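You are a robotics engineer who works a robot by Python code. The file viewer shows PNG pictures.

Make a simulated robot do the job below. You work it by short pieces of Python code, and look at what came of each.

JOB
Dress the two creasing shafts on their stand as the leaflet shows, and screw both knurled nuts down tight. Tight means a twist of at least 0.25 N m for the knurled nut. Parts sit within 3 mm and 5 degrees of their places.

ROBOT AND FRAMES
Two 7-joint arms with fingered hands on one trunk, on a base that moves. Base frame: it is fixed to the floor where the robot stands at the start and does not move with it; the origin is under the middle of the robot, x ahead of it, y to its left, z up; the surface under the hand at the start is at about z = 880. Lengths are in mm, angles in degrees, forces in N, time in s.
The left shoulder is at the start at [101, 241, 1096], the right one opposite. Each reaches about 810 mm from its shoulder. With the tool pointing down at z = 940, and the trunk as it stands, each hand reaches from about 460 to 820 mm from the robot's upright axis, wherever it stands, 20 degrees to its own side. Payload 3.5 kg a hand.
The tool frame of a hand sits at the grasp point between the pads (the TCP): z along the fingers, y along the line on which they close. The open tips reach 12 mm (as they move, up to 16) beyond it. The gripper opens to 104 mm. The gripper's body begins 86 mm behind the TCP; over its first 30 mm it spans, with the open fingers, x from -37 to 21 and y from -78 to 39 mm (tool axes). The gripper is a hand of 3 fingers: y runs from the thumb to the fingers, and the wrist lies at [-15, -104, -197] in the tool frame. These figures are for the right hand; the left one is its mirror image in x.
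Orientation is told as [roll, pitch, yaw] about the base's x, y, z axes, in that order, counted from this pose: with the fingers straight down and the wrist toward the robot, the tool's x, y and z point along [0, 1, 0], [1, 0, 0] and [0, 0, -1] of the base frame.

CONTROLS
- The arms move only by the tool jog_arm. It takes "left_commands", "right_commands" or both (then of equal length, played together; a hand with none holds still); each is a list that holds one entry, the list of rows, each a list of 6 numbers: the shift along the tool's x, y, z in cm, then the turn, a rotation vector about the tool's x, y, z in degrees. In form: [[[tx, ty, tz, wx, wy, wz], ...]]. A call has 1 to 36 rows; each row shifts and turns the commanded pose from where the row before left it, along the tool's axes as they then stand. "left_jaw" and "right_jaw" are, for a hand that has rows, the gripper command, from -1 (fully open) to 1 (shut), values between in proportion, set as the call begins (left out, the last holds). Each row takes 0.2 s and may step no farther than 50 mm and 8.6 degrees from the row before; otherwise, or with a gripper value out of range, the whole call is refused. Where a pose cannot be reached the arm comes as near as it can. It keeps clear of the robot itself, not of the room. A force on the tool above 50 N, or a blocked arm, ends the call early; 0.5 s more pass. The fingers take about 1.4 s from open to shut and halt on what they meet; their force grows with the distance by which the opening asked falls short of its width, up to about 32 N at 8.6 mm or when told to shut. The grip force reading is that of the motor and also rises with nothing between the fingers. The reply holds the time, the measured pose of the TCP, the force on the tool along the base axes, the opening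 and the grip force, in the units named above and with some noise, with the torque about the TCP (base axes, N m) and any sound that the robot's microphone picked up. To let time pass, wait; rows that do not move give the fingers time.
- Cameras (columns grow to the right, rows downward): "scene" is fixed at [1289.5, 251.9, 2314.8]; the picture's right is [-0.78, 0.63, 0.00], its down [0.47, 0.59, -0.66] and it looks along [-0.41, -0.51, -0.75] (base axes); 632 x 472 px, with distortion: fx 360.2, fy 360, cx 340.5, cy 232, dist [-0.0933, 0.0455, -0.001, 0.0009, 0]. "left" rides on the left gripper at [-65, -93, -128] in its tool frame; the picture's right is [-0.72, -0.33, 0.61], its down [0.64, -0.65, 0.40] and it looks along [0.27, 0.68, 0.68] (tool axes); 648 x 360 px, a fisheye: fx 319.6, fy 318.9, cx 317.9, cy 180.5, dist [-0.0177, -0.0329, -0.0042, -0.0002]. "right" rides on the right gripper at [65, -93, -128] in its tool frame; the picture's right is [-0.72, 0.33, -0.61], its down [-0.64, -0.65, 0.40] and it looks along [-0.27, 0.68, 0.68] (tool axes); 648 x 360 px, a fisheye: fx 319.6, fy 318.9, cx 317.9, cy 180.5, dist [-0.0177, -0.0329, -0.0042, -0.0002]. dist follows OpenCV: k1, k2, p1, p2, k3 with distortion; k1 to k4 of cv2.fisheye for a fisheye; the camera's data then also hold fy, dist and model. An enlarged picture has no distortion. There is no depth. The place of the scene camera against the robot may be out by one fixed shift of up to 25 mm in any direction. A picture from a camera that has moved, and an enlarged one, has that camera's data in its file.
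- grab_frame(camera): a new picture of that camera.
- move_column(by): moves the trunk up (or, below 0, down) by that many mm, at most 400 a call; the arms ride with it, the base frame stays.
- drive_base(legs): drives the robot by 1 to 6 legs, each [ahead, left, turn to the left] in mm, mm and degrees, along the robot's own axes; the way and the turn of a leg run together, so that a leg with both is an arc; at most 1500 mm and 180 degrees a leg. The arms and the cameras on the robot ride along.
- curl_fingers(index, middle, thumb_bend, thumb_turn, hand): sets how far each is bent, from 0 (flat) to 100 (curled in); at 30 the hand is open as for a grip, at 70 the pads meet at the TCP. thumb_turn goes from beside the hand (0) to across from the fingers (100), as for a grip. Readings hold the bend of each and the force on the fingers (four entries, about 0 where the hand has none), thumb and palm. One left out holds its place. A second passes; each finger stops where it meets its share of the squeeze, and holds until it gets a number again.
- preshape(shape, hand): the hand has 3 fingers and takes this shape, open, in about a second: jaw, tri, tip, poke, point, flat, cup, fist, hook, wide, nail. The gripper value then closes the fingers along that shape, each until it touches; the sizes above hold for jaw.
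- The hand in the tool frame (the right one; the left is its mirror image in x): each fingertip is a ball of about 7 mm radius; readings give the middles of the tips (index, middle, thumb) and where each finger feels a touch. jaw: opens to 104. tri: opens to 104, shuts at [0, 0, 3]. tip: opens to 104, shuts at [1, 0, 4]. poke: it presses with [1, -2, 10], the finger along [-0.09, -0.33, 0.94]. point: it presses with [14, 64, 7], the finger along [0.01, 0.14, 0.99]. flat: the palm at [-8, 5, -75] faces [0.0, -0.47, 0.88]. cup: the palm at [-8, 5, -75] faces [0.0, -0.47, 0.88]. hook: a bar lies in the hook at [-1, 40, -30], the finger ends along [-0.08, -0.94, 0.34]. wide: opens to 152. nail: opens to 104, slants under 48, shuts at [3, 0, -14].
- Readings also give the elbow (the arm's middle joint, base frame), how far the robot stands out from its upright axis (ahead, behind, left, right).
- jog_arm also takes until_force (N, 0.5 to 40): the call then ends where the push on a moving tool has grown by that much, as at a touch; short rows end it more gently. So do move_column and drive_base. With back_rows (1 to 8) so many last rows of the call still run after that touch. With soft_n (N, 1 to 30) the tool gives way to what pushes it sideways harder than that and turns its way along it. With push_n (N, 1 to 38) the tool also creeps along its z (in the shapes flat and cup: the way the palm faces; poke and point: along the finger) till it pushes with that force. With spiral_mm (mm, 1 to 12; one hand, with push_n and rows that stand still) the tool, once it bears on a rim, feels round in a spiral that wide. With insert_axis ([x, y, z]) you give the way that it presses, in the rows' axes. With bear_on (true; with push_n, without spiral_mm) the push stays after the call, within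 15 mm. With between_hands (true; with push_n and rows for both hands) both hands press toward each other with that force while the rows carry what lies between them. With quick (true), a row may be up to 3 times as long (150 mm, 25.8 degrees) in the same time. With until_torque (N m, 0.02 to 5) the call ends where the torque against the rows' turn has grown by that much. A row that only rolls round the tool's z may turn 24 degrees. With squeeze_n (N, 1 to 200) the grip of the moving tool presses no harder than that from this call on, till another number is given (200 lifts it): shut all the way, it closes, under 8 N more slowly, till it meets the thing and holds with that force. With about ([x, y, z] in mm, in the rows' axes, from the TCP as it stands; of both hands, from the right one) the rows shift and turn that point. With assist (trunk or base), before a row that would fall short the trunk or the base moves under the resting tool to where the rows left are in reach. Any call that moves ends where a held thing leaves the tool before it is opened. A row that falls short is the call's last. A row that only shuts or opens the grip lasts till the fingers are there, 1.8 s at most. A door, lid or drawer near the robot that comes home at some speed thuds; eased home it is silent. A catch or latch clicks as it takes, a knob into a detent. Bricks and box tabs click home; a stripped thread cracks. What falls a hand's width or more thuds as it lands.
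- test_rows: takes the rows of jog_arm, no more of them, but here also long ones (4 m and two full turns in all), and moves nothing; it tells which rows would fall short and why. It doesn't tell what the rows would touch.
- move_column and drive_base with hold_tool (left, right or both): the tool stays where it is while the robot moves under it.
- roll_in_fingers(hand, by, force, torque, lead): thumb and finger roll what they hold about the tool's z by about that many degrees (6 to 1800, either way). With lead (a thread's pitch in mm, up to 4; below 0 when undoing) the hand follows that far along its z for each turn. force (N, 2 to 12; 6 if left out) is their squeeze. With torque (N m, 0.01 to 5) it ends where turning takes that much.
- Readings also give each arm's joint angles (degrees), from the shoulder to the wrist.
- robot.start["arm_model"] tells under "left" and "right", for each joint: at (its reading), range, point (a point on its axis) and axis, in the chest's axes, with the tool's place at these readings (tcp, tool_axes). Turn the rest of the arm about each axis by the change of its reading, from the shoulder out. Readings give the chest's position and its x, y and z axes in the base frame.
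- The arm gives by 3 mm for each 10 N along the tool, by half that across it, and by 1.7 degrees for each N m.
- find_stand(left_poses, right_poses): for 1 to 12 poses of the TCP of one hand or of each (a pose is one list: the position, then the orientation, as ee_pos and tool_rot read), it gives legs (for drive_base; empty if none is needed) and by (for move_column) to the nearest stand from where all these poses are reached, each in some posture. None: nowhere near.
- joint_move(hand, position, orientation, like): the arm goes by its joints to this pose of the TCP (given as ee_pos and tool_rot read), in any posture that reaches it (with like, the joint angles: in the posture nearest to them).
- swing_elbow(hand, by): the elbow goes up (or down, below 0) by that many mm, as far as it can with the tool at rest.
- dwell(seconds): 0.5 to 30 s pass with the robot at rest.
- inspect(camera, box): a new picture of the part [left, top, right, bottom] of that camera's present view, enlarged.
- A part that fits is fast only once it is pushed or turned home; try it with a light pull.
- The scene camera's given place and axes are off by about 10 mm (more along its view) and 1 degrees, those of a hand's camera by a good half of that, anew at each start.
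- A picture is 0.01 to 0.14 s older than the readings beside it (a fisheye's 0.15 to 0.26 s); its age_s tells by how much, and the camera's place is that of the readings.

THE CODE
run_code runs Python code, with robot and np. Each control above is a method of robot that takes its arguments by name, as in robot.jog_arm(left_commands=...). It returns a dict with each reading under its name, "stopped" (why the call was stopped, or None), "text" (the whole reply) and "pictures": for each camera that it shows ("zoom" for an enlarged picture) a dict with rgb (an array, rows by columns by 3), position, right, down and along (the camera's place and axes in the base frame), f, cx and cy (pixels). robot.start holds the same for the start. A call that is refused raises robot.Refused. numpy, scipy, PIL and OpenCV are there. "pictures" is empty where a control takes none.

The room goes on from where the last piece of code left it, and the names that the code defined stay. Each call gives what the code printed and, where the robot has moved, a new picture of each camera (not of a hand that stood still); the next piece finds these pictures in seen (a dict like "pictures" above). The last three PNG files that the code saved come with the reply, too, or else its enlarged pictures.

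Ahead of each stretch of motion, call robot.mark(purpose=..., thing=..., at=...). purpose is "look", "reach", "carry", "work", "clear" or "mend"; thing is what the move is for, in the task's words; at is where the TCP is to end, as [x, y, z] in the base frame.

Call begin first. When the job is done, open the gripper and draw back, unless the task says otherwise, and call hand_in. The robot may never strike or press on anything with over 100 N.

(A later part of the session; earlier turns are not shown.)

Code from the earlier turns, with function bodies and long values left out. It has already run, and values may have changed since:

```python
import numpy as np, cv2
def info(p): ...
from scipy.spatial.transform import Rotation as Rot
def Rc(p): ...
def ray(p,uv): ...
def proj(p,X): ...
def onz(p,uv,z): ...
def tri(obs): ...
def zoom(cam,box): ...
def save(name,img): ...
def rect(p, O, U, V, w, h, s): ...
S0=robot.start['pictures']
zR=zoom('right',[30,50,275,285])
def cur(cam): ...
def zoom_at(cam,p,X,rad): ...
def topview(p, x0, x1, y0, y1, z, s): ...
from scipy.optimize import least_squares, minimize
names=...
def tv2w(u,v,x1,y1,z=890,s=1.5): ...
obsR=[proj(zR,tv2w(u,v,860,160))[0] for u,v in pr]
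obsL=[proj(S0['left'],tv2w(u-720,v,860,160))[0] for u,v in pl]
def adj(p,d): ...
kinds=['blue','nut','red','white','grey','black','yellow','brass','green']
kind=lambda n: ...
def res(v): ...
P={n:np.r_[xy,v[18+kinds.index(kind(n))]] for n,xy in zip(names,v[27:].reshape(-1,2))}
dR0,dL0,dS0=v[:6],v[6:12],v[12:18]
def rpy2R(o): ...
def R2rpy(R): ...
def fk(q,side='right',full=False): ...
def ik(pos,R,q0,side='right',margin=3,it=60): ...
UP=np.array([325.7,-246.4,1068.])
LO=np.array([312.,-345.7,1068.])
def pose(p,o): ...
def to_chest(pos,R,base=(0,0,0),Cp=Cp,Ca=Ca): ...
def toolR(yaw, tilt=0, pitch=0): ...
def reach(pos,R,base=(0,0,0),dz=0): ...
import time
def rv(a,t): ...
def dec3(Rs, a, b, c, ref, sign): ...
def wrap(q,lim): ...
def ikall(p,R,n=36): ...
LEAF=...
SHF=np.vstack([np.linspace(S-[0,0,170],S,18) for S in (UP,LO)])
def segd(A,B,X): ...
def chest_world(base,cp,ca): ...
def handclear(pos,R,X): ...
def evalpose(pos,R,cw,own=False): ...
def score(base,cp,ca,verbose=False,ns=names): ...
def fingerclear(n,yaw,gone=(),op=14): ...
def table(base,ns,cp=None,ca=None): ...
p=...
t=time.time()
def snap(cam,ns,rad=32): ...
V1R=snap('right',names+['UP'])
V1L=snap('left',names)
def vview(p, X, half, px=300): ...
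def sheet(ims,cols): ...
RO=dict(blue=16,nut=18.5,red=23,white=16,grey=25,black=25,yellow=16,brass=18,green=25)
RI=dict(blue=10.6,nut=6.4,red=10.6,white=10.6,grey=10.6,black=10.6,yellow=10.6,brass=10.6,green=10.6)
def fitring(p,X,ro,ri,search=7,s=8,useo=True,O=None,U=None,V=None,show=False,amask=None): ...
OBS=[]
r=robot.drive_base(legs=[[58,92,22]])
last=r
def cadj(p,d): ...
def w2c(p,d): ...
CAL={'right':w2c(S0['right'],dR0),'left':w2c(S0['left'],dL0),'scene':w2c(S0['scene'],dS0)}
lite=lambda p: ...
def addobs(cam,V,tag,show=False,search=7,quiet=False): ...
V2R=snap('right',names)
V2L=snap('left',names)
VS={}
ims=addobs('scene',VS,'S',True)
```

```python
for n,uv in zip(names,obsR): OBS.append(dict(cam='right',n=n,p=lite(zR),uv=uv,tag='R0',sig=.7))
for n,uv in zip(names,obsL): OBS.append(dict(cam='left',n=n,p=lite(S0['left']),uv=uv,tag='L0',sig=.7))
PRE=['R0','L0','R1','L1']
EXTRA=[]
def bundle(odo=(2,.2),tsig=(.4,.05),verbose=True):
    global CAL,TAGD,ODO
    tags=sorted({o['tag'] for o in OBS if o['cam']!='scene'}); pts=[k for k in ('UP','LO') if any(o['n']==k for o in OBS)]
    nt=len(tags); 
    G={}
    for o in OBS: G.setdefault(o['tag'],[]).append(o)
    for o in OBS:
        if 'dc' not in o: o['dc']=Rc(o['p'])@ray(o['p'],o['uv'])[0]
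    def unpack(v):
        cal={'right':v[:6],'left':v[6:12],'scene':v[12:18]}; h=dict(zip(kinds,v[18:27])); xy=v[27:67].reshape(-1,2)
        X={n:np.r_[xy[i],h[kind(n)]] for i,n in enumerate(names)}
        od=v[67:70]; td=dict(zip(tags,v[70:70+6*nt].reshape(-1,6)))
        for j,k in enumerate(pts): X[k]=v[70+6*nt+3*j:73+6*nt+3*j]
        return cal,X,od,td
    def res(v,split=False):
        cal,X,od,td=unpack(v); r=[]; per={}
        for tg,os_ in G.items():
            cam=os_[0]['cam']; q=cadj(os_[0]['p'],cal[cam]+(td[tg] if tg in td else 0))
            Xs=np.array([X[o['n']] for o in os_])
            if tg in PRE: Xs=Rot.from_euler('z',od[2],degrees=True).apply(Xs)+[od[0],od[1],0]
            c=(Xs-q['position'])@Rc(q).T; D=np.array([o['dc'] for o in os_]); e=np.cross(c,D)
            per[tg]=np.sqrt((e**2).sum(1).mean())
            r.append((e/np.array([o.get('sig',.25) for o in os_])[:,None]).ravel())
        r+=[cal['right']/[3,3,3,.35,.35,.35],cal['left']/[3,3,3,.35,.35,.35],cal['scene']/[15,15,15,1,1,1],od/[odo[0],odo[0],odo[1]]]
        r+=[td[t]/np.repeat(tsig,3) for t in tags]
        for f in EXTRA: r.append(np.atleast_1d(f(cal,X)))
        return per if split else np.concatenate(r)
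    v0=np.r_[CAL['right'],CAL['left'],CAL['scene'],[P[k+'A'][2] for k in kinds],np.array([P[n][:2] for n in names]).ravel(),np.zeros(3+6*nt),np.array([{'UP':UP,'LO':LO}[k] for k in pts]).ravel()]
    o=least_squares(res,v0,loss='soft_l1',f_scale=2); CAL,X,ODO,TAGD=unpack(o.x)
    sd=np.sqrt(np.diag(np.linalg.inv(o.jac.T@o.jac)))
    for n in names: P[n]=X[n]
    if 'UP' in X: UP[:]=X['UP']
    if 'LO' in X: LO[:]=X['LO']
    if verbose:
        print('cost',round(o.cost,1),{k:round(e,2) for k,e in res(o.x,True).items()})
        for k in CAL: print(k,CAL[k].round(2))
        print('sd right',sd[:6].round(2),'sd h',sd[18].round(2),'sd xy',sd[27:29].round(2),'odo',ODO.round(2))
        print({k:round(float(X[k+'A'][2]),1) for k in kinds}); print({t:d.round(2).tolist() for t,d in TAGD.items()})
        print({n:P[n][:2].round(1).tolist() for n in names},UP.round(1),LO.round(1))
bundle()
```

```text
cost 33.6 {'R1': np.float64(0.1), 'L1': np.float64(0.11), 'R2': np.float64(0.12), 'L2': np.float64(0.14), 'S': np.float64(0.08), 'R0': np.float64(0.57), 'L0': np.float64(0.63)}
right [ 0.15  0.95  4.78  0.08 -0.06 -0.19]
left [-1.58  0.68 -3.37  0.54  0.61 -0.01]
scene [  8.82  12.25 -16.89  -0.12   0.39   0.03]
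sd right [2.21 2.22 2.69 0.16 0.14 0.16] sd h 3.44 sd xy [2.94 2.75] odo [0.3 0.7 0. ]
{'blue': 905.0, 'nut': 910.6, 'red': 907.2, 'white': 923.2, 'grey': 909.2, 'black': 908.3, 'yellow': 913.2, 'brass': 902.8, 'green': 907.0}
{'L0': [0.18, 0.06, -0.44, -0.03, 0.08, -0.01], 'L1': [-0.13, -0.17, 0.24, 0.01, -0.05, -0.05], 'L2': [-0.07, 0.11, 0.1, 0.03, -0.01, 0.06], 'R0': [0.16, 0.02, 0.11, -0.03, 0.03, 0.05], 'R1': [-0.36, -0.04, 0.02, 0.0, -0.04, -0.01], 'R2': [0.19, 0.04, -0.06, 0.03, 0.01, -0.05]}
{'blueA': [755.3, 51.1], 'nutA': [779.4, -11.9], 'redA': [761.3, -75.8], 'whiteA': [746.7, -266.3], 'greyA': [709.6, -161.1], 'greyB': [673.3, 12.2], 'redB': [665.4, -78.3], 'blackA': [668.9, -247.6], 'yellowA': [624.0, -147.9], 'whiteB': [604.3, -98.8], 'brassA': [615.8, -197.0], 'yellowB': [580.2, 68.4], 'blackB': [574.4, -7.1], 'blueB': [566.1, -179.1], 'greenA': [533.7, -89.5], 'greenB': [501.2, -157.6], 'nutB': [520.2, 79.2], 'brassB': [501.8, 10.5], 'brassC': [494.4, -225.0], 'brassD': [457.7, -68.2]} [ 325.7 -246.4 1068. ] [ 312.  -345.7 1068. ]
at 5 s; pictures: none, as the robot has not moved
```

```python
from scipy.interpolate import PchipInterpolator, CubicSpline
from scipy.spatial.transform import Slerp
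def orth(R): u_,_,vt=np.linalg.svd(R); return u_@vt
MS=[]
def add_mount(r,p):
    R=rpy2R(r['right_tool_rot']); MS.append((R.T@(p['position']-np.array(r['right_ee_pos'])),R.T@Rc(p).T))
add_mount(robot.start,S0['right']); add_mount(last,cur('right'))
print([m_[0].round(1) for m_ in MS]); print(np.round(MS[0][1].T,4),np.round(MS[1][1].T,4))
MT=np.array([65.,-93,-128]); MR=orth(sum(m_[1] for m_ in MS))
def toolpose(p=None):
    p=cur('right') if p is None else p
    R=orth(Rc(p).T)@MR.T; return p['position']-R@MT,R
def mkrows(p0,R0_,poses):
    rows=[]; p,R=p0,R0_
    for q,Rq in poses:
        rows.append([float(x) for x in np.r_[R.T@(q-p)/10,np.degrees(Rot.from_matrix(R.T@Rq).as_rotvec())]]); p,R=q,Rq
    return rows
def bez(pts,n=400,r=60):
    # polyline with rounded corners
    pts=[np.array(p,float) for p in pts]; out=[pts[0]]
    for i in range(1,len(pts)-1):
        a,b,c=pts[i-1],pts[i],pts[i+1]; la,lc=np.linalg.norm(a-b),np.linalg.norm(c-b)
        ri=r[i-1] if hasattr(r,'__len__') else r
        ra=min(ri,la*(.5 if i>1 else .9)); rc=min(ri,lc*(.5 if i<len(pts)-2 else .9))
        A=b+(a-b)/la*ra; C=b+(c-b)/lc*rc
        for t in np.linspace(0,1,20): out.append((1-t)**2*A+2*t*(1-t)*b+t*t*C)
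    out.append(pts[-1]); out=np.array(out); s=np.r_[0,np.cumsum(np.linalg.norm(np.diff(out,axis=0),axis=1)+1e-9)]
    u=np.linspace(0,s[-1],n); return np.c_[[np.interp(u,s,out[:,k]) for k in range(3)]].T,s[-1]
def plan(p0,R0_,via,R1,vmax=42,wmax=7.8,r=60,turn=(0,1),acc=14):
    X,L=bez([p0]+list(via),r=r); u=np.linspace(0,1,len(X))
    f=np.clip((u-turn[0])/(turn[1]-turn[0]),0,1); f=.5*f+.5*f*f*(3-2*f)
    w=Rot.from_matrix(R1@R0_.T).as_rotvec(); ang=np.degrees(np.linalg.norm(w))
    ds=np.maximum(np.full(len(X)-1,L/(len(X)-1)),np.diff(f)*ang*vmax/wmax); s=np.r_[0,np.cumsum(ds)]; Ltot=s[-1]
    for n in range(1,60):
        k=np.arange(n); v=np.minimum(vmax,np.minimum(acc*(k+1),acc*.7*(n-k)))
        if v.sum()>=Ltot: break
    sk=np.cumsum(v)/v.sum()*Ltot; uk=np.interp(sk,s,u)
    return [(np.array([np.interp(a,u,X[:,j]) for j in range(3)]),Rot.from_rotvec(w*np.interp(a,u,f)).as_matrix()@R0_) for a in uk]
def brief(r):
    p,R=toolpose(r['pictures'].get('right'))
    print('t',r['time_s'],'stop',r['stopped'],'| pos',p.round(1),R2rpy(R).round(2),'read',r['right_ee_pos'],'F',r['right_ft_force'],'T',r['right_wrist_torque'],'w',r['right_width'],'grip',r['right_finger_force'])
    print('   tips',r['right_fingertips'],'ff',r['right_finger forces'],'q',r['right_joint angles'],'elbow',r['right_elbow'],'chest',r['chest position'])
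    extra=[l for l in r['text'].split('\n') if not l.startswith(('left_','right_','time_s','trunk','robot x','stands','chest'))]
    if extra: print('   ',extra)
def jog(rows,**kw):
    global last
    r=robot.jog_arm(right_commands=[rows],**kw); last=r; brief(r); return r
def jawfor(w): return float(np.clip(1-2*w/104,-1,1))
def pathclear(poses):
    return min(handclear(p,R,LEAF) for p,R in poses),min(handclear(p,R,SHF)-10 for p,R in poses)
LEAF[:,2]+=8; UP[2]=LO[2]=1076; SHF[:,2]+=8
p0,Rr=toolpose(); print(p0,R2rpy(Rr))
tgt=np.r_[P['brassC'][:2],1090]
ps_=plan(p0,Rr,[tgt+[0,0,90],tgt],toolR(130),r=150)
rows=mkrows(p0,Rr,ps_); print(len(rows),pathclear(ps_)); print(robot.test_rows(right_commands=[rows])['text'])
```

```text
[array([  64.7,  -94.2, -129.9]), array([  66.3,  -94.5, -126.4])]
[[-0.7176  0.3296 -0.6134]
 [-0.6434 -0.6509  0.403 ]
 [-0.2664  0.6839  0.6792]] [[-0.7203  0.324  -0.6134]
 [-0.6383 -0.6557  0.4033]
 [-0.2715  0.682   0.6791]]
[ 561.21372658   19.19024362 1427.48921083] [ 1.07346037e-01 -6.63243043e-03  2.15800529e+01]
17 (np.float64(152.05459344400438), np.float64(122.55131174437165))
every row is in reach
right fingertips at the last pose, as now bent (base frame): [[454.0, -185.0, 1087.0], [466.0, -174.0, 1086.0], [534.0, -271.0, 1088.0]]
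at 5 s; pictures: scene
```

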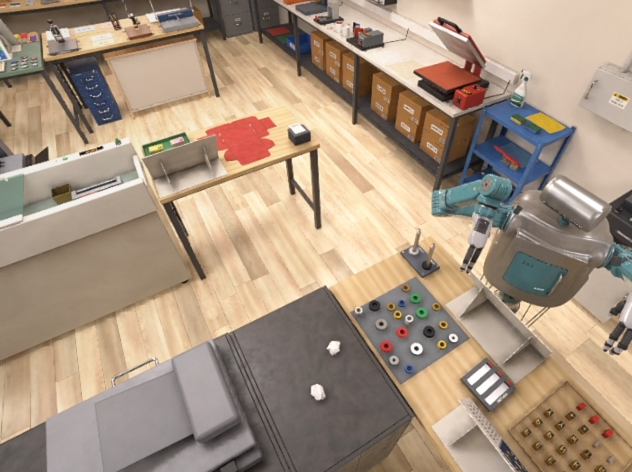

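```python
robot.mark(purpose='reach',thing='brass washer for the UPPER shaft',at=tgt.round().tolist())
r=jog(rows,right_jaw=jawfor(52)); add_mount(r,r['pictures']['right'])
p=r['pictures']['right']
print(proj(cadj(p,CAL['right']),[UP,LO,P['brassC']]))
```

```text
t 8.3 stop None | pos [ 493.3 -225.8 1090.1] [ 9.0000e-02 -2.3000e-01  1.3024e+02] read [493.8, -224.5, 1089.7] F [-0.3, 0.1, 0.0] T [0.02, 0.01, 0.0] w 52.1 grip 0.0
   tips [[6.0, 32.9, 3.9], [-11.1, 32.9, 3.7], [-0.4, -33.9, 2.8]] ff [0.0, 0.0, 0.0, 0.1, 0.0, 0.0] q [78.0, 91.1, -70.4, 92.4, 126.7, -102.7, -102.0] elbow [310.1, -378.5, 1270.8] chest [66.2, 110.1, 1270.6]
    ["right joints allow a turn about the tool's z of: [190.0, -20.0]"]
Traceback (most recent call last):
  File "code23", line 2, in <module>
    r=jog(rows,right_jaw=jawfor(52)); add_mount(r,r['pictures']['right'])
                                                  ~~~~~~~~~~~~~^^^^^^^^^
KeyError: 'right'
at 8 s; pictures: scene, right
```

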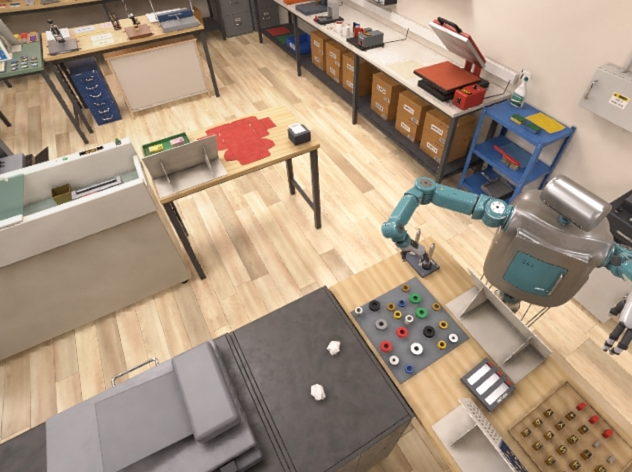

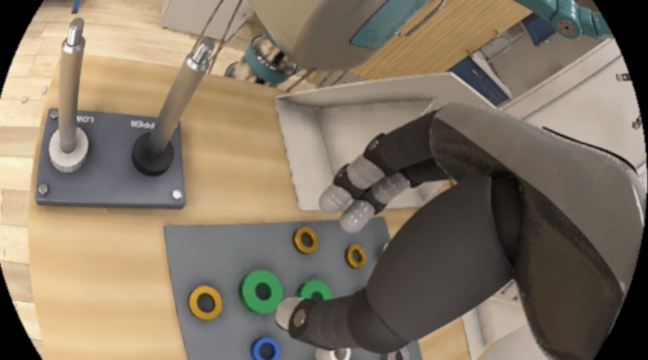

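```python
p=cur('right'); add_mount(last,p)
V3=snap('right',['brassC','greenB','brassD','brassB'],rad=30)
ims=addobs('right',V3,'R3',True,search=9)
pc=cadj(p,CAL['right'])
T3={k:zoom_at('right',pc,S-[0,0,10],24) for k,S in (('UP',UP),('LO',LO))}
C3={k:zoom_at('right',pc,np.r_[S[:2],920],36) for k,S in (('UP',UP),('LO',LO))}
zst=zoom('scene',[400,222,450,272])
im2=[vview(cadj(T3[k],CAL['right']),S-[0,0,10],25,500) for k,S in (('UP',UP),('LO',LO))]+[vview(cadj(zst,CAL['scene']),S-[0,0,10],25,500) for k,S in (('UP',UP),('LO',LO))]
save('a.png',sheet(ims,4)); save('b.png',sheet(im2,2))
save('c.png',sheet([vview(cadj(C3[k],CAL['right']),np.r_[S[:2],920],40,500) for k,S in (('UP',UP),('LO',LO))],2))
```

```text
brassC [7.8 0.1] [10.57 17.68] 0.23 BAD | greenB [ 8.9 -1.7] [10.6  24.78] 0.24 BAD | brassD [ 9.3 -8.8] [10.64 17.74] 0.27 BAD | brassB [ 8.2 -9.3] [10.52 17.78] 0.25 BAD |
at 8 s; pictures: a.png, b.png, c.png
```

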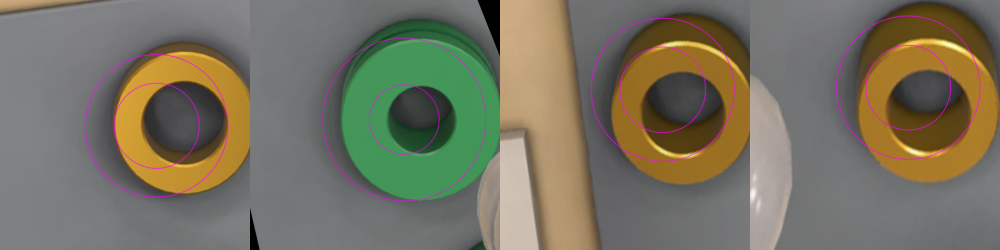

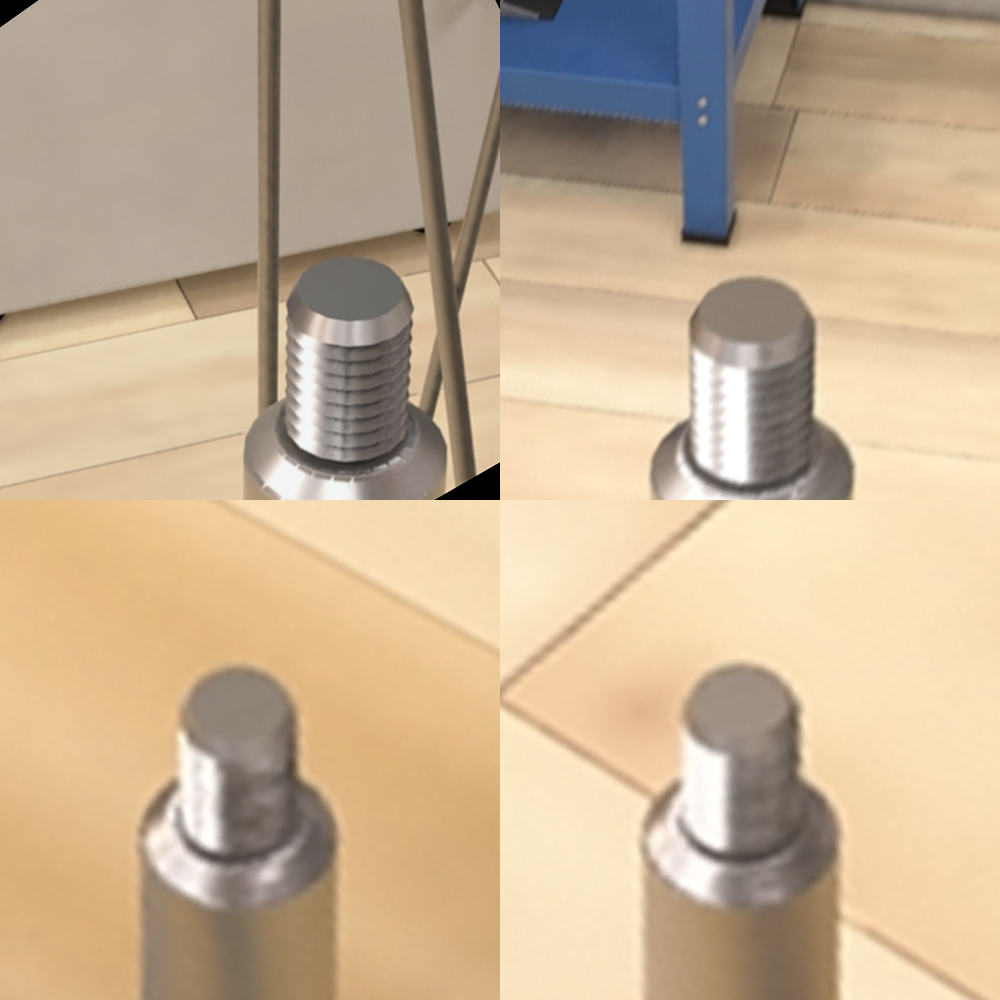

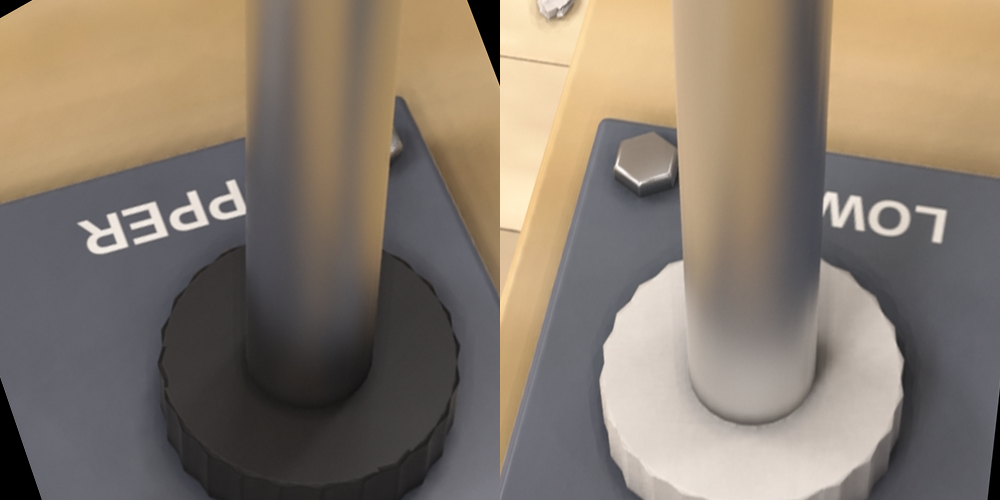

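```python
ims=addobs('right',V3,'R3',True,search=18)
def vview_uv(p,X,half,px,uv):
    d=np.array(X,float)-p['position']; d/=np.linalg.norm(d); u=np.cross(d,[0,0,1.]); u/=np.linalg.norm(u); v=np.cross(d,u)
    s=px/(2*half); return proj(p,np.array(X)+(uv[0]/s-half)*u+(uv[1]/s-half)*v)[0]
tipobs=[('right',T3['UP'],'UP',(350,288),'R3'),('right',T3['LO'],'LO',(252,311),'R3'),('scene',zst,'UP',(240,210),'S2'),('scene',zst,'LO',(242,208),'S2')]
ims2=[]
for cam,z,k,uv,tag in tipobs:
    S={'UP':UP,'LO':LO}[k]; q=cadj(z,CAL[cam]); px=vview_uv(q,S-[0,0,10],25,500,uv)
    X=onz(q,px,1070)[0]; C,rad,rms,vis=fitring(q,X,5,5,search=1,s=16,useo=False,show=True); print(k,cam,(C-X).round(2),rad,rms); ims2.append(vis)
    OBS.append(dict(cam=cam,n=k,p=lite(z),uv=proj(q,C)[0] if cam=='right' else px,tag=tag,sig=.25 if cam=='right' else .5))
save('a.png',sheet(ims+ims2,4))
bundle()
```

```text
brassC [14.8 -0.6] [10.43 17.48] 0.1  | greenB [14.1 -1.7] [10.26 24.53] 0.04  | brassD [14.3 -3.1] [10.24 17.71] 0.04  | brassB [13.1 -3.7] [10.19 17.7 ] 0.09  | 
UP right [-0.02  0.01  0.  ] [5.07033948] 0.043645493225128895
LO right [-0.21 -0.03  0.  ] [5.01545467] 0.05218071956328174
UP scene [-0.67 -0.56  0.  ] [5.00105068] 0.12122391350402095
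LO scene [-0.85 -0.7   0.  ] [4.99660012] 0.08718494227821161
cost 47.2 {'R1': np.float64(0.11), 'L1': np.float64(0.13), 'R2': np.float64(0.15), 'L2': np.float64(0.15), 'S': np.float64(0.09), 'R0': np.float64(0.62), 'L0': np.float64(0.62), 'R3': np.float64(0.25), 'S2': np.float64(0.21)}
right [-0.57 -5.28  7.56  0.28 -0.08 -0.46]
left [-6.06  1.29  0.64  0.38  0.38 -0.29]
scene [  8.58  17.68 -30.26  -0.21   0.16  -0.27]
sd right [1.74 1.53 1.96 0.13 0.12 0.14] sd h 2.86 sd xy [1.02 0.92] odo [ 0.4   1.05 -0.04]
{'blue': 901.1, 'nut': 906.8, 'red': 903.4, 'white': 919.5, 'grey': 905.3, 'black': 904.4, 'yellow': 909.3, 'brass': 898.7, 'green': 903.0}
{'L0': [0.3, 0.1, -0.19, -0.04, 0.07, 0.0], 'L1': [-0.2, -0.16, 0.17, 0.02, -0.04, -0.04], 'L2': [-0.16, 0.08, 0.03, 0.03, -0.01, 0.03], 'R0': [0.03, 0.16, 0.28, -0.05, 0.02, 0.03], 'R1': [-0.33, -0.04, -0.04, 0.01, -0.07, -0.01], 'R2': [0.11, 0.04, 0.13, 0.07, -0.01, -0.09], 'R3': [0.16, -0.24, -0.29, -0.02, 0.05, 0.04]}
{'blueA': [762.4, 58.0], 'nutA': [787.2, -5.2], 'redA': [769.4, -69.6], 'whiteA': [756.0, -261.5], 'greyA': [717.9, -155.9], 'greyB': [680.1, 18.3], 'redB': [672.8, -72.8], 'blackA': [677.7, -243.1], 'yellowA': [631.6, -143.1], 'whiteB': [611.5, -93.8], 'brassA': [623.8, -192.6], 'yellowB': [586.0, 74.3], 'blackB': [580.7, -1.8], 'blueB': [573.6, -174.8], 'greenA': [540.3, -85.0], 'greenB': [508.2, -153.7], 'nutB': [525.5, 84.7], 'brassB': [507.4, 15.4], 'brassC': [501.9, -221.5], 'brassD': [463.7, -64.1]} [ 336.2 -243.3 1073.5] [ 322.2 -343.3 1072.5]
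at 8 s; pictures: a.png
```

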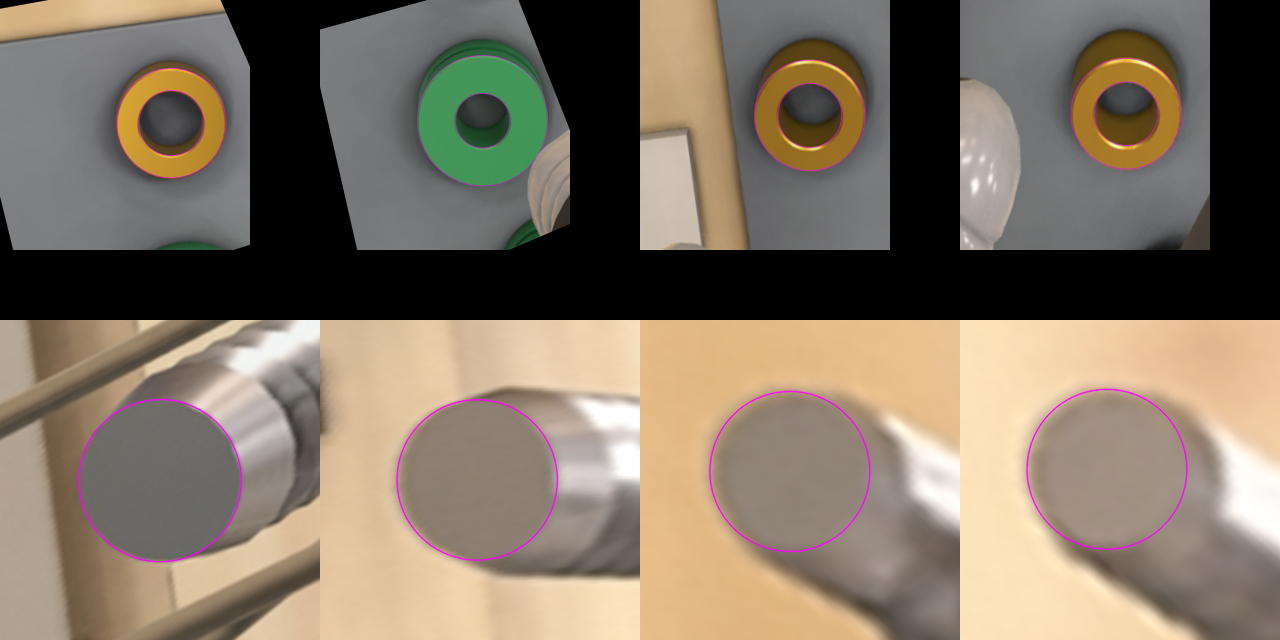

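```python
def draw_ball(img,p,X,r,col):
    d=X-p['position']; D=np.linalg.norm(d); d/=D; u=np.cross(d,[0.1,0.2,1.]); u/=np.linalg.norm(u); v=np.cross(d,u)
    th=np.linspace(0,2*np.pi,60); rr=r/np.sqrt(1-(r/D)**2)
    uv=proj(p,X+rr*(np.outer(np.cos(th),u)+np.outer(np.sin(th),v)))
    cv2.polylines(img,[np.round(uv*16).astype(np.int32)],True,col,1,cv2.LINE_AA,4)
def draw_circle(img,p,X,r,col,U=np.array([1.,0,0]),V=np.array([0,1.,0])):
    th=np.linspace(0,2*np.pi,80); uv=proj(p,X+r*(np.outer(np.cos(th),U)+np.outer(np.sin(th),V)))
    cv2.polylines(img,[np.round(uv*16).astype(np.int32)],True,col,1,cv2.LINE_AA,4)
ZF=zoom('right',[305,165,385,245]); ZT=zoom('right',[260,280,340,360])
tp,tR=toolpose(); TIPS3=np.array(last['right_fingertips'])
ims=[]
for z in (ZF,ZT):
    im=z['rgb'].copy()
    for t_ in TIPS3:
        draw_ball(im,z,tp+tR@t_,7,(255,0,0)); draw_ball(im,cadj(z,CAL['right']),tp+tR@t_,7,(0,255,0))
    ims.append(im)
save('a.png',sheet(ims,2)); print(MR@CAL['right'][:3])
```

```text
[1.7574073  8.42688149 3.35901058]
at 8 s; pictures: a.png
```

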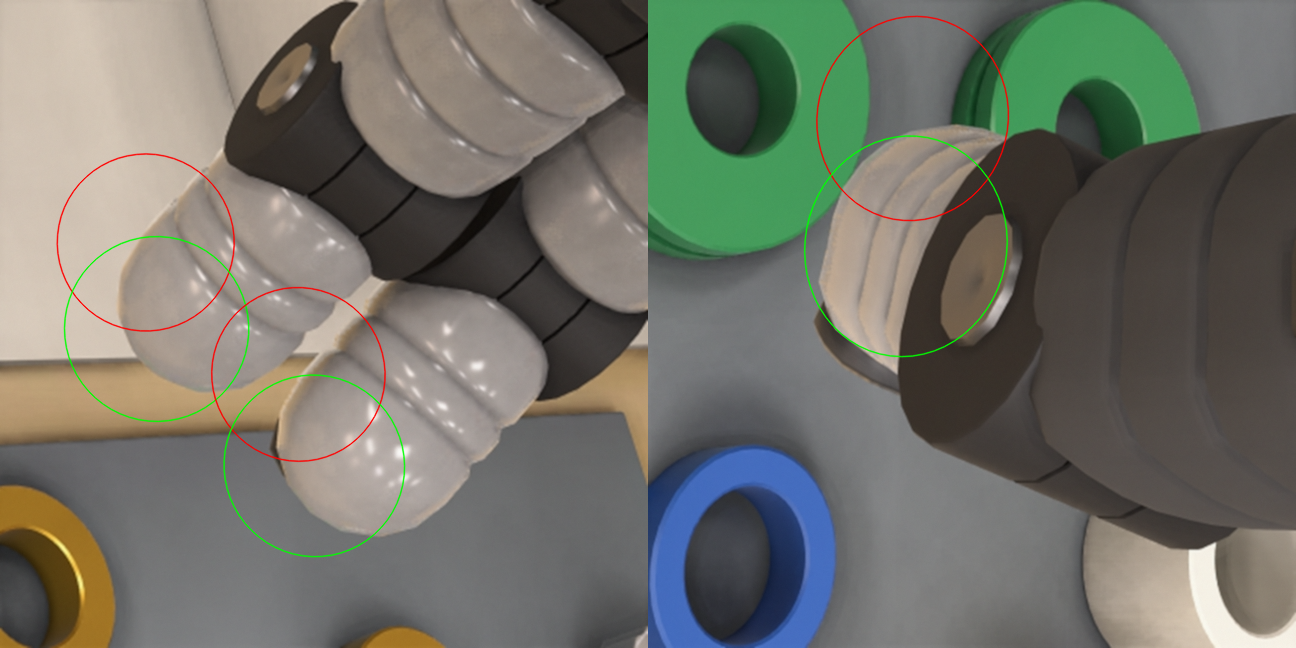

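```python
FT=[(Rc(ZF)@ray(ZF,uv)[0],t_) for uv,t_ in (((205,305),TIPS3[0]),((368,447),TIPS3[1]))]
def ftip(cal,X):
    d=cal['right']; R=MR@Rot.from_rotvec(np.radians(d[3:])).as_matrix(); c=MT+MR@d[:3]
    return np.concatenate([np.cross(R.T@(t_-c),dc)/1.0 for dc,t_ in FT])
EXTRA[:]=[ftip]
bundle(); print(MR@CAL['right'][:3])
p0,Rr=toolpose()
tgt=np.r_[P['brassC'][:2],935]
ps_=plan(p0,Rr,[tgt+[0,0,60],tgt],toolR(135),r=80)
rows=mkrows(p0,Rr,ps_); print(len(rows),pathclear(ps_))
robot.mark(purpose='reach',thing='brass washer for the UPPER shaft',at=np.r_[tgt[:2],896].round().tolist())
r=jog(rows); p=cur('right'); add_mount(r,p)
V4=snap('right',['brassC','greenB','brassD','brassB','greenA'],rad=26)
ims=addobs('right',V4,'R4',True,search=8); save('a.png',sheet(ims,5))
```

```text
cost 49.1 {'R1': np.float64(0.11), 'L1': np.float64(0.13), 'R2': np.float64(0.15), 'L2': np.float64(0.14), 'S': np.float64(0.09), 'R0': np.float64(0.62), 'L0': np.float64(0.62), 'R3': np.float64(0.25), 'S2': np.float64(0.18)}
right [-3.79 -3.29 10.64  0.31 -0.1  -0.49]
left [-3.29  3.37  3.59  0.33  0.36 -0.3 ]
scene [  9.01  21.3  -27.33  -0.2    0.13  -0.31]
sd right [0.72 0.77 1.3  0.13 0.12 0.15] sd h 1.46 sd xy [1.02 0.92] odo [ 0.33  1.44 -0.04]
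{'blue': 896.0, 'nut': 901.7, 'red': 898.3, 'white': 914.4, 'grey': 900.2, 'black': 899.3, 'yellow': 904.2, 'brass': 893.7, 'green': 897.9}
{'L0': [0.31, 0.13, -0.16, -0.04, 0.07, 0.01], 'L1': [-0.19, -0.16, 0.2, 0.02, -0.04, -0.05], 'L2': [-0.17, 0.08, 0.02, 0.03, -0.01, 0.03], 'R0': [0.05, 0.16, 0.29, -0.05, 0.02, 0.03], 'R1': [-0.28, -0.04, -0.08, 0.01, -0.06, -0.01], 'R2': [0.14, 0.05, 0.12, 0.07, -0.0, -0.09], 'R3': [0.18, -0.23, -0.24, -0.02, 0.05, 0.04]}
{'blueA': [762.2, 58.2], 'nutA': [787.1, -5.0], 'redA': [769.3, -69.5], 'whiteA': [756.1, -261.4], 'greyA': [717.9, -155.8], 'greyB': [679.9, 18.4], 'redB': [672.7, -72.8], 'blackA': [677.7, -243.2], 'yellowA': [631.6, -143.1], 'whiteB': [611.3, -93.8], 'brassA': [623.8, -192.6], 'yellowB': [585.7, 74.3], 'blackB': [580.5, -1.8], 'blueB': [573.5, -174.9], 'greenA': [540.1, -85.1], 'greenB': [508.0, -153.8], 'nutB': [525.2, 84.7], 'brassB': [507.2, 15.4], 'brassC': [501.8, -221.7], 'brassD': [463.4, -64.2]} [ 336.  -243.6 1068.5] [ 322.  -343.7 1067.4]
[1.97351508 8.17060069 8.22592162]
7 (np.float64(161.93247965021553), np.float64(121.55907456215073))
t 10.1 stop None | pos [ 502.6 -221.3  938.6] [ 2.0000e-01 -5.0000e-02  1.3491e+02] read [504.1, -220.4, 936.8] F [-0.3, 0.3, 0.6] T [-0.04, -0.01, 0.02] w 52.1 grip 0.2
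   tips [[6.0, 32.9, 3.9], [-11.1, 32.9, 3.7], [-0.4, -33.9, 2.8]] ff [0.1, 0.0, 0.0, 0.0, 0.0, 0.0] q [62.7, 82.5, -79.6, 83.6, 122.1, -85.2, -120.2] elbow [339.1, -357.3, 1238.8] chest [66.1, 110.1, 1270.6]
    ["right joints allow a turn about the tool's z of: [90.0, -80.0]"]
brassC [0.1 1. ] [10.56 18.18] 0.05  | greenB [0.4 1.8] [10.55 25.45] 0.04  | brassD [0.3 3.4] [10.45 18.36] 0.1  | brassB [-6.2 -2.2] [10.66 17.98] 0.26 BAD | greenA [ 2.1 -6.5] [10.65 24.99] 0.26 BAD |
at 10 s; pictures: scene, right, a.png
```

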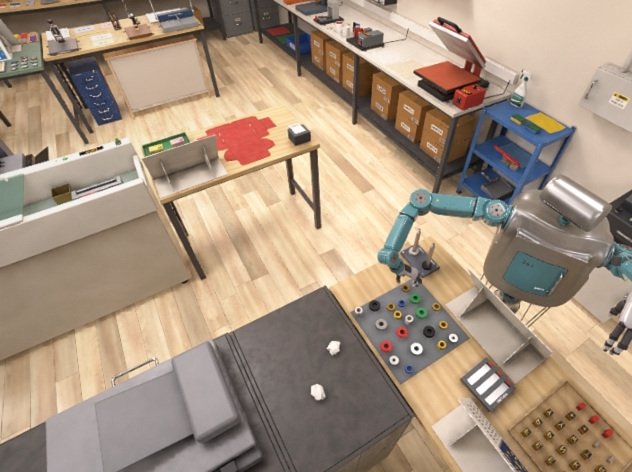

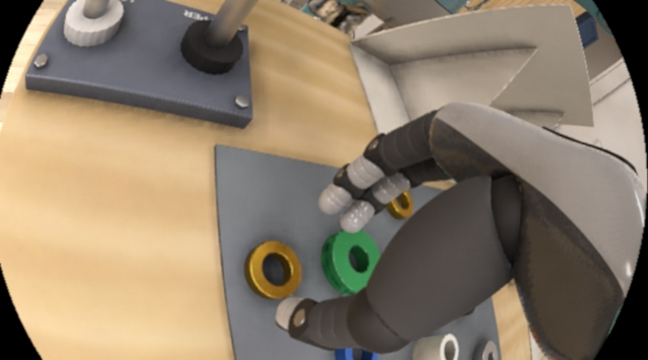

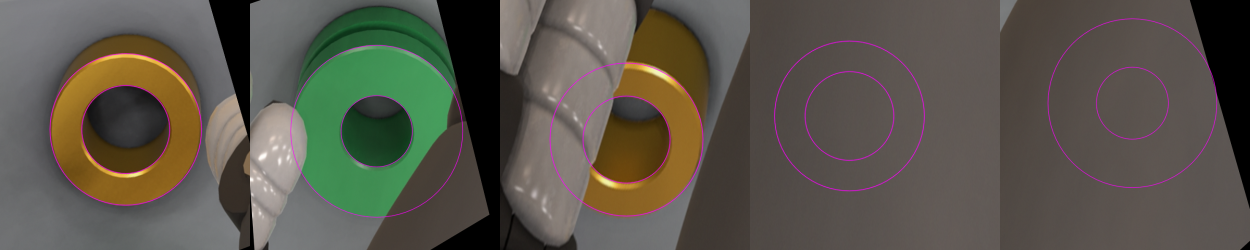

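```python
print([m_[0].round(1).tolist() for m_ in MS])
print([np.degrees(Rot.from_matrix(m_[1]@MR.T).as_rotvec()).round(2).tolist() for m_ in MS])
print(toolpose(seen['right'])[0],toolpose(p)[0],toolpose()[0],[toolpose(v)[0].round(1) for v in V4.values()])
def fkpose(r):
    p,R=fk(r['right_joint angles']); Ca_=orth(np.array(r['chest axes'])); return np.array(r['chest position'])+Ca_.T@p,orth(Ca_.T@R)
print(fkpose(last)[0],last['right_ee_pos'])
bundle(tsig=(1,.12))
```

```text
[[64.7, -94.2, -129.9], [66.3, -94.5, -126.4], [66.2, -93.5, -128.5], [66.3, -93.0, -129.6]]
[[0.01, -0.01, -0.22], [-0.01, 0.01, 0.22], [0.07, -0.01, -0.04], [-0.15, 0.1, -0.11]]
[ 502.57947977 -221.27246294  938.56418437] [ 502.57947977 -221.27246294  938.56418437] [ 502.57947977 -221.27246294  938.56418437] [array([ 502.6, -221.3,  938.6]), array([ 502.6, -221.3,  938.6]), array([ 502.6, -221.3,  938.6]), array([ 502.6, -221.3,  938.6]), array([ 502.6, -221.3,  938.6])]
[ 503.61378945 -222.15752014  936.74737063] [504.1, -220.4, 936.8]
cost 38.3 {'R1': np.float64(0.1), 'L1': np.float64(0.11), 'R2': np.float64(0.11), 'L2': np.float64(0.11), 'S': np.float64(0.07), 'R0': np.float64(0.55), 'L0': np.float64(0.59), 'R3': np.float64(0.14), 'S2': np.float64(0.06), 'R4': np.float64(0.13)}
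right [-3.42 -2.93 11.23  0.33 -0.16 -0.42]
left [-3.14  1.5   3.65  0.24  0.4  -0.22]
scene [  9.7   23.86 -25.27  -0.12   0.14  -0.3 ]
sd right [0.76 0.83 1.46 0.15 0.13 0.17] sd h 1.64 sd xy [1.34 1.3 ] odo [-0.22  0.75 -0.03]
{'blue': 897.1, 'nut': 902.7, 'red': 899.3, 'white': 915.3, 'grey': 901.2, 'black': 900.4, 'yellow': 905.2, 'brass': 894.8, 'green': 899.0}
{'L0': [0.21, 0.09, -0.24, -0.08, 0.1, -0.0], 'L1': [-0.18, 0.08, 0.5, 0.02, -0.02, -0.07], 'L2': [-0.34, -0.01, 0.09, 0.09, -0.02, 0.05], 'R0': [0.12, 0.45, 0.63, -0.07, -0.0, 0.07], 'R1': [-0.36, 0.11, 0.03, 0.0, -0.05, -0.05], 'R2': [0.42, 0.35, 0.13, 0.09, 0.01, -0.14], 'R3': [0.65, -0.65, -0.8, -0.06, 0.17, 0.13], 'R4': [0.01, -0.06, 0.45, 0.04, -0.08, -0.06]}
{'blueA': [762.0, 58.1], 'nutA': [786.8, -5.0], 'redA': [769.0, -69.3], 'whiteA': [755.7, -260.9], 'greyA': [717.7, -155.4], 'greyB': [679.9, 18.4], 'redB': [672.7, -72.6], 'blackA': [677.5, -242.6], 'yellowA': [631.6, -142.8], 'whiteB': [611.4, -93.6], 'brassA': [623.7, -192.2], 'yellowB': [585.9, 74.2], 'blackB': [580.7, -1.8], 'blueB': [573.6, -174.5], 'greenA': [540.4, -84.9], 'greenB': [508.3, -153.5], 'nutB': [525.5, 84.6], 'brassB': [507.5, 15.4], 'brassC': [501.9, -221.2], 'brassD': [463.9, -64.0]} [ 336.8 -242.8 1069.7] [ 323.1 -342.5 1069.1]
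at 10 s; pictures: none, as the robot has not moved
```

```python
import re
for rows in ([[0,0,0,0,0,0]],[[0,0,0.03,0,0,0]],[[0,0,0.06,0,0,0]],[[0,0,4.0,0,0,0]]):
    r=robot.test_rows(right_commands=[rows]); print(r['text'].replace('\n',' / '),[k for k in r])
tp,tR=toolpose(); print([(tp+tR@t_).round(1) for t_ in np.array(last['right_fingertips'])])
```

```text
every row is in reach / right fingertips at the last pose, as now bent (base frame): [[477.0, -203.0, 931.0], [489.0, -191.0, 931.0], [529.0, -246.0, 932.0]] ['stopped', 'text', 'every row is in reach', 'right fingertips at the last pose, as now bent (base frame)', 'pictures']
every row is in reach / right fingertips at the last pose, as now bent (base frame): [[477.0, -203.0, 931.0], [489.0, -191.0, 931.0], [529.0, -246.0, 932.0]] ['stopped', 'text', 'every row is in reach', 'right fingertips at the last pose, as now bent (base frame)', 'pictures']
every row is in reach / right fingertips at the last pose, as now bent (base frame): [[477.0, -203.0, 930.0], [489.0, -191.0, 930.0], [529.0, -246.0, 932.0]] ['stopped', 'text', 'every row is in reach', 'right fingertips at the last pose, as now bent (base frame)', 'pictures']
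every row is in reach / right fingertips at the last pose, as now bent (base frame): [[477.0, -203.0, 891.0], [489.0, -191.0, 891.0], [529.0, -246.0, 892.0]] ['stopped', 'text', 'every row is in reach', 'right fingertips at the last pose, as now bent (base frame)', 'pictures']
[array([ 475.1, -202.2,  934.7]), array([ 487.2, -190.1,  934.9]), array([ 526.8, -245. ,  935.7])]
at 10 s; pictures: scene
```

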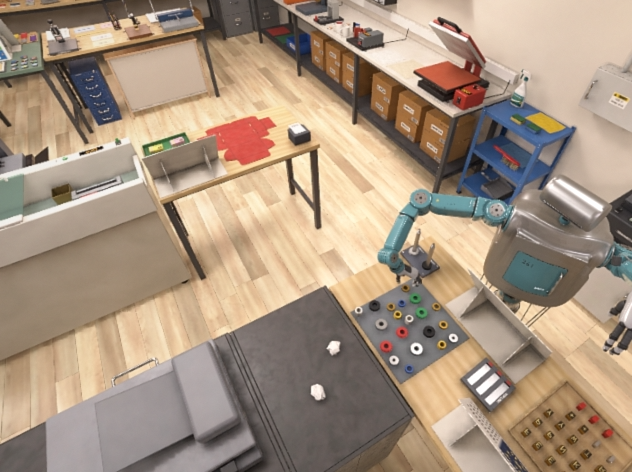

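```python
def cmdpose():
    # commanded pose, from where test_rows puts the fingertips
    tips=np.array(last['right_fingertips']); key='right fingertips at the last pose, as now bent (base frame)'
    R=toolpose()[1]; est=[]
    for d in ([0,0,0],[.033,.033,.033],[.067,.067,.067]):
        r=robot.test_rows(right_commands=[[d+[0,0,0]]]); est.append((np.array(r[key])-(tips+np.array(d)*10)@R.T).mean(0))
    return np.mean(est,0)
LOG=[]
def jog(rows,quiet=False,**kw):
    global last,CAMP
    r=robot.jog_arm(right_commands=[rows],**kw); last=r; CAMP=cur('right'); add_mount(r,CAMP)
    p,R=toolpose(CAMP); LOG.append((r['time_s'],p,R,{k:v for k,v in r.items() if k!='pictures'}))
    if not quiet:
        print('t',r['time_s'],'stop',r['stopped'],'| cam',p.round(1),R2rpy(R).round(2).tolist(),'read',r['right_ee_pos'],'F',r['right_ft_force'],'T',r['right_wrist_torque'],'w',r['right_width'],'grip',r['right_finger_force'])
        print('   tips',r['right_fingertips'],'ff',r['right_finger forces'],'q',r['right_joint angles'],'elbow',r['right_elbow'],'chest',r['chest position'])
        extra=[l for l in r['text'].split('\n') if not l.startswith(('left_','right_ee','right_tool','right_ft','right_wrist','right_width','right_finger_','right_finger f','right_fingert','right_shape','right_bend','right_joint a','right_elbow','time_s','trunk','robot x','stands','chest','right joints allow'))]
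        if extra: print('   ',extra)
    return r
p0,Rr=toolpose(); d=np.array([-2.5,-1.7,0])
zs_=[-5,-10,-15,-20,-24,-28,-31]+list(np.arange(-32.5,-50,-1.5))
ps_=[(p0+d*min(1,(i+1)/3)+[0,0,z],Rr) for i,z in enumerate(zs_)]
r=jog(mkrows(p0,Rr,ps_),until_force=2.5); print(cmdpose())
```

```text
t 13.6 stop stopped in row 15 (right hand): the force on the tool changed by as much as was asked; the commanded pose now lies on the row's line, as far along as the tool got | cam [ 500.4 -224.1  896.6] [0.07, 0.1, 134.91] read [503.1, -223.1, 895.5] F [-0.9, 0.3, 1.5] T [0.01, 0.01, -0.03] w 52.2 grip 0.0
   tips [[6.0, 32.9, 3.9], [-11.1, 32.9, 3.7], [-0.4, -33.9, 2.8]] ff [0.3, 0.4, 0.0, 0.1, 0.1, 0.0] q [58.3, 79.3, -81.0, 79.2, 122.3, -80.9, -124.5] elbow [346.9, -349.8, 1224.0] chest [66.0, 110.2, 1270.6]
    ['right_touch: [[9.8, 34.7, 12.0], [-7.5, 32.7, 12.3], -]', "stopped in row 15 (right hand): the force on the tool changed by as much as was asked; the commanded pose now lies on the row's line, as far along as the tool got"]
[ 502.1223054  -224.15142936  895.93277741]
at 14 s; pictures: scene, right
```

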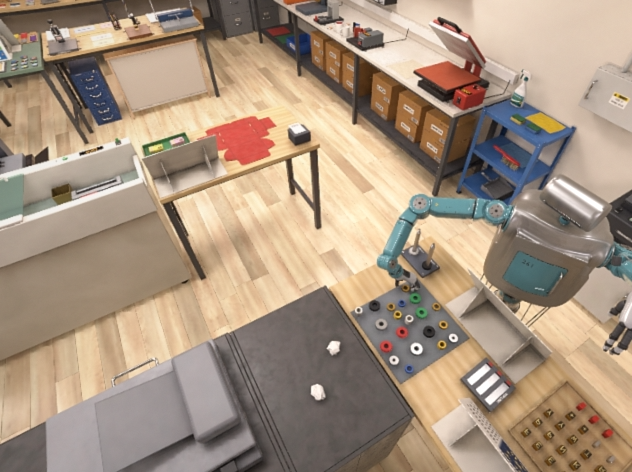

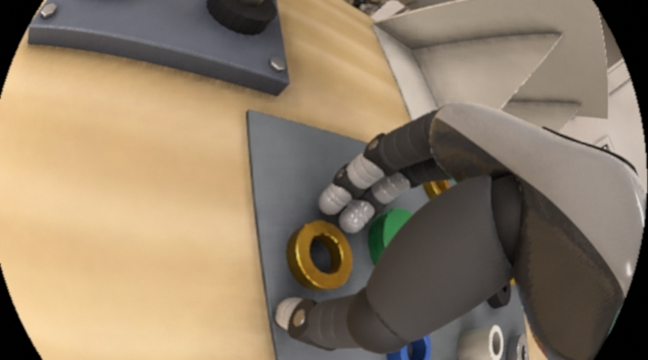

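```python
Z5=zoom('right',[275,205,370,305]); V5={'brassC':Z5}
ims=addobs('right',V5,'R5',True,search=8)
r=jog([[0,0,-0.05,0,0,0],[0,0,0,0,0,0]],right_jaw=1,squeeze_n=12)
Z6=zoom('right',[270,195,380,305])
save('a.png',sheet([Z5['rgb'],Z6['rgb']],2))
```

```text
brassC [-0.7  1. ] [10.64 18.39] 0.04  | 
t 14.7 stop None | cam [ 500.1 -223.6  897. ] [0.09, 0.04, 134.89] read [502.8, -222.7, 896.0] F [0.0, 0.8, 1.7] T [0.01, 0.08, -0.01] w 29.3 grip 4.0
   tips [[5.3, 21.8, 4.2], [-10.6, 21.9, 3.7], [0.2, -23.2, 3.0]] ff [3.0, 0.6, 0.0, 0.1, 1.7, 0.0] q [58.3, 79.3, -81.0, 79.3, 122.3, -81.0, -124.4] elbow [346.9, -349.8, 1224.0] chest [65.8, 110.3, 1270.6]
    ['right_touch: [[6.8, 20.6, 10.2], [-8.0, 16.8, 3.3], [-0.1, -17.0, 4.0]]']
at 15 s; pictures: scene, right, a.png
```

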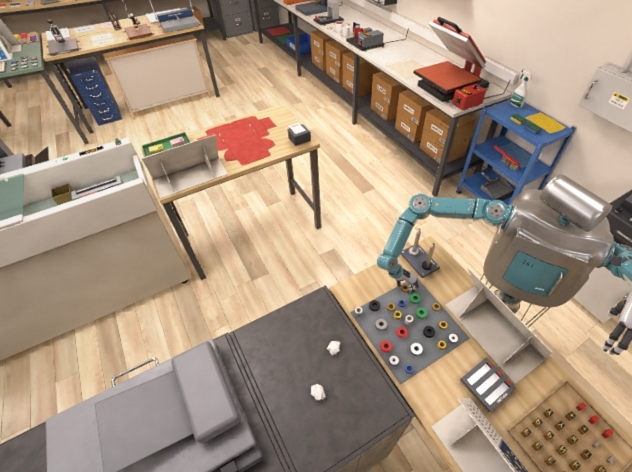

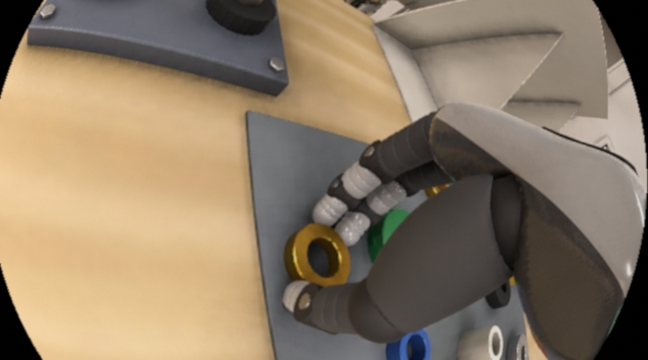

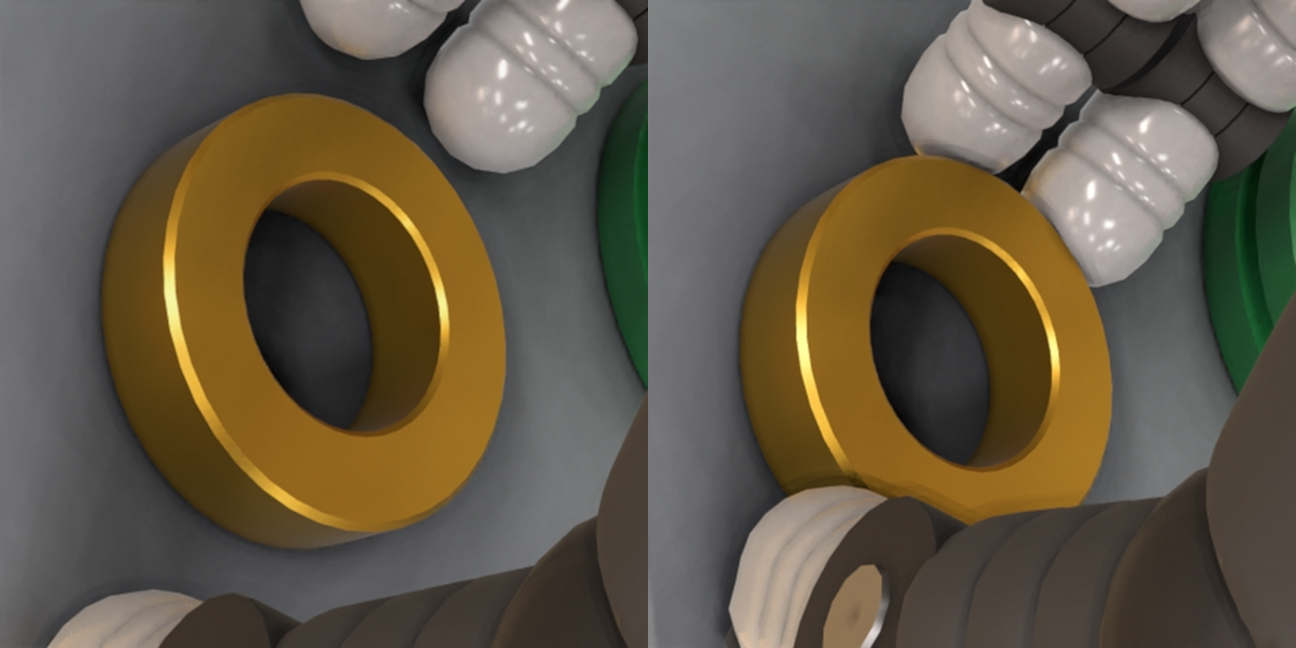

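```python
robot.mark(purpose='carry',thing='brass washer onto the UPPER shaft',at=[337,-243,1000])
r=jog([[0,0,-0.05,0,0,0],[0,0,-0.15,0,0,0],[0,0,-0.4,0,0,0],[0,0,-0.8,0,0,0],[0,0,-1.0,0,0,0],[0,0,-0.6,0,0,0]],right_jaw=1,squeeze_n=12)
Z7=zoom('right',[270,195,380,305])
save('a.png',sheet([Z6['rgb'],Z7['rgb']],2))
```

```text
t 16.4 stop None | cam [ 500.5 -225.5  929.3] [0.12, 0.12, 134.95] read [502.3, -224.1, 927.9] F [0.1, -0.3, -0.5] T [0.01, -0.06, 0.04] w 29.7 grip 8.0
   tips [[6.7, 20.3, 3.9], [-11.1, 19.9, 4.1], [1.2, -22.7, 2.4]] ff [4.6, 2.9, 0.1, 0.0, 7.1, 0.0] q [60.3, 82.3, -78.8, 83.0, 122.0, -84.1, -121.4] elbow [337.7, -357.5, 1236.4] chest [66.1, 110.1, 1270.6]
    ['right_touch: [[3.2, 16.9, 4.0], [-8.2, 17.4, 3.4], [0.1, -17.5, 2.8]]']
at 16 s; pictures: scene, right, a.png
```

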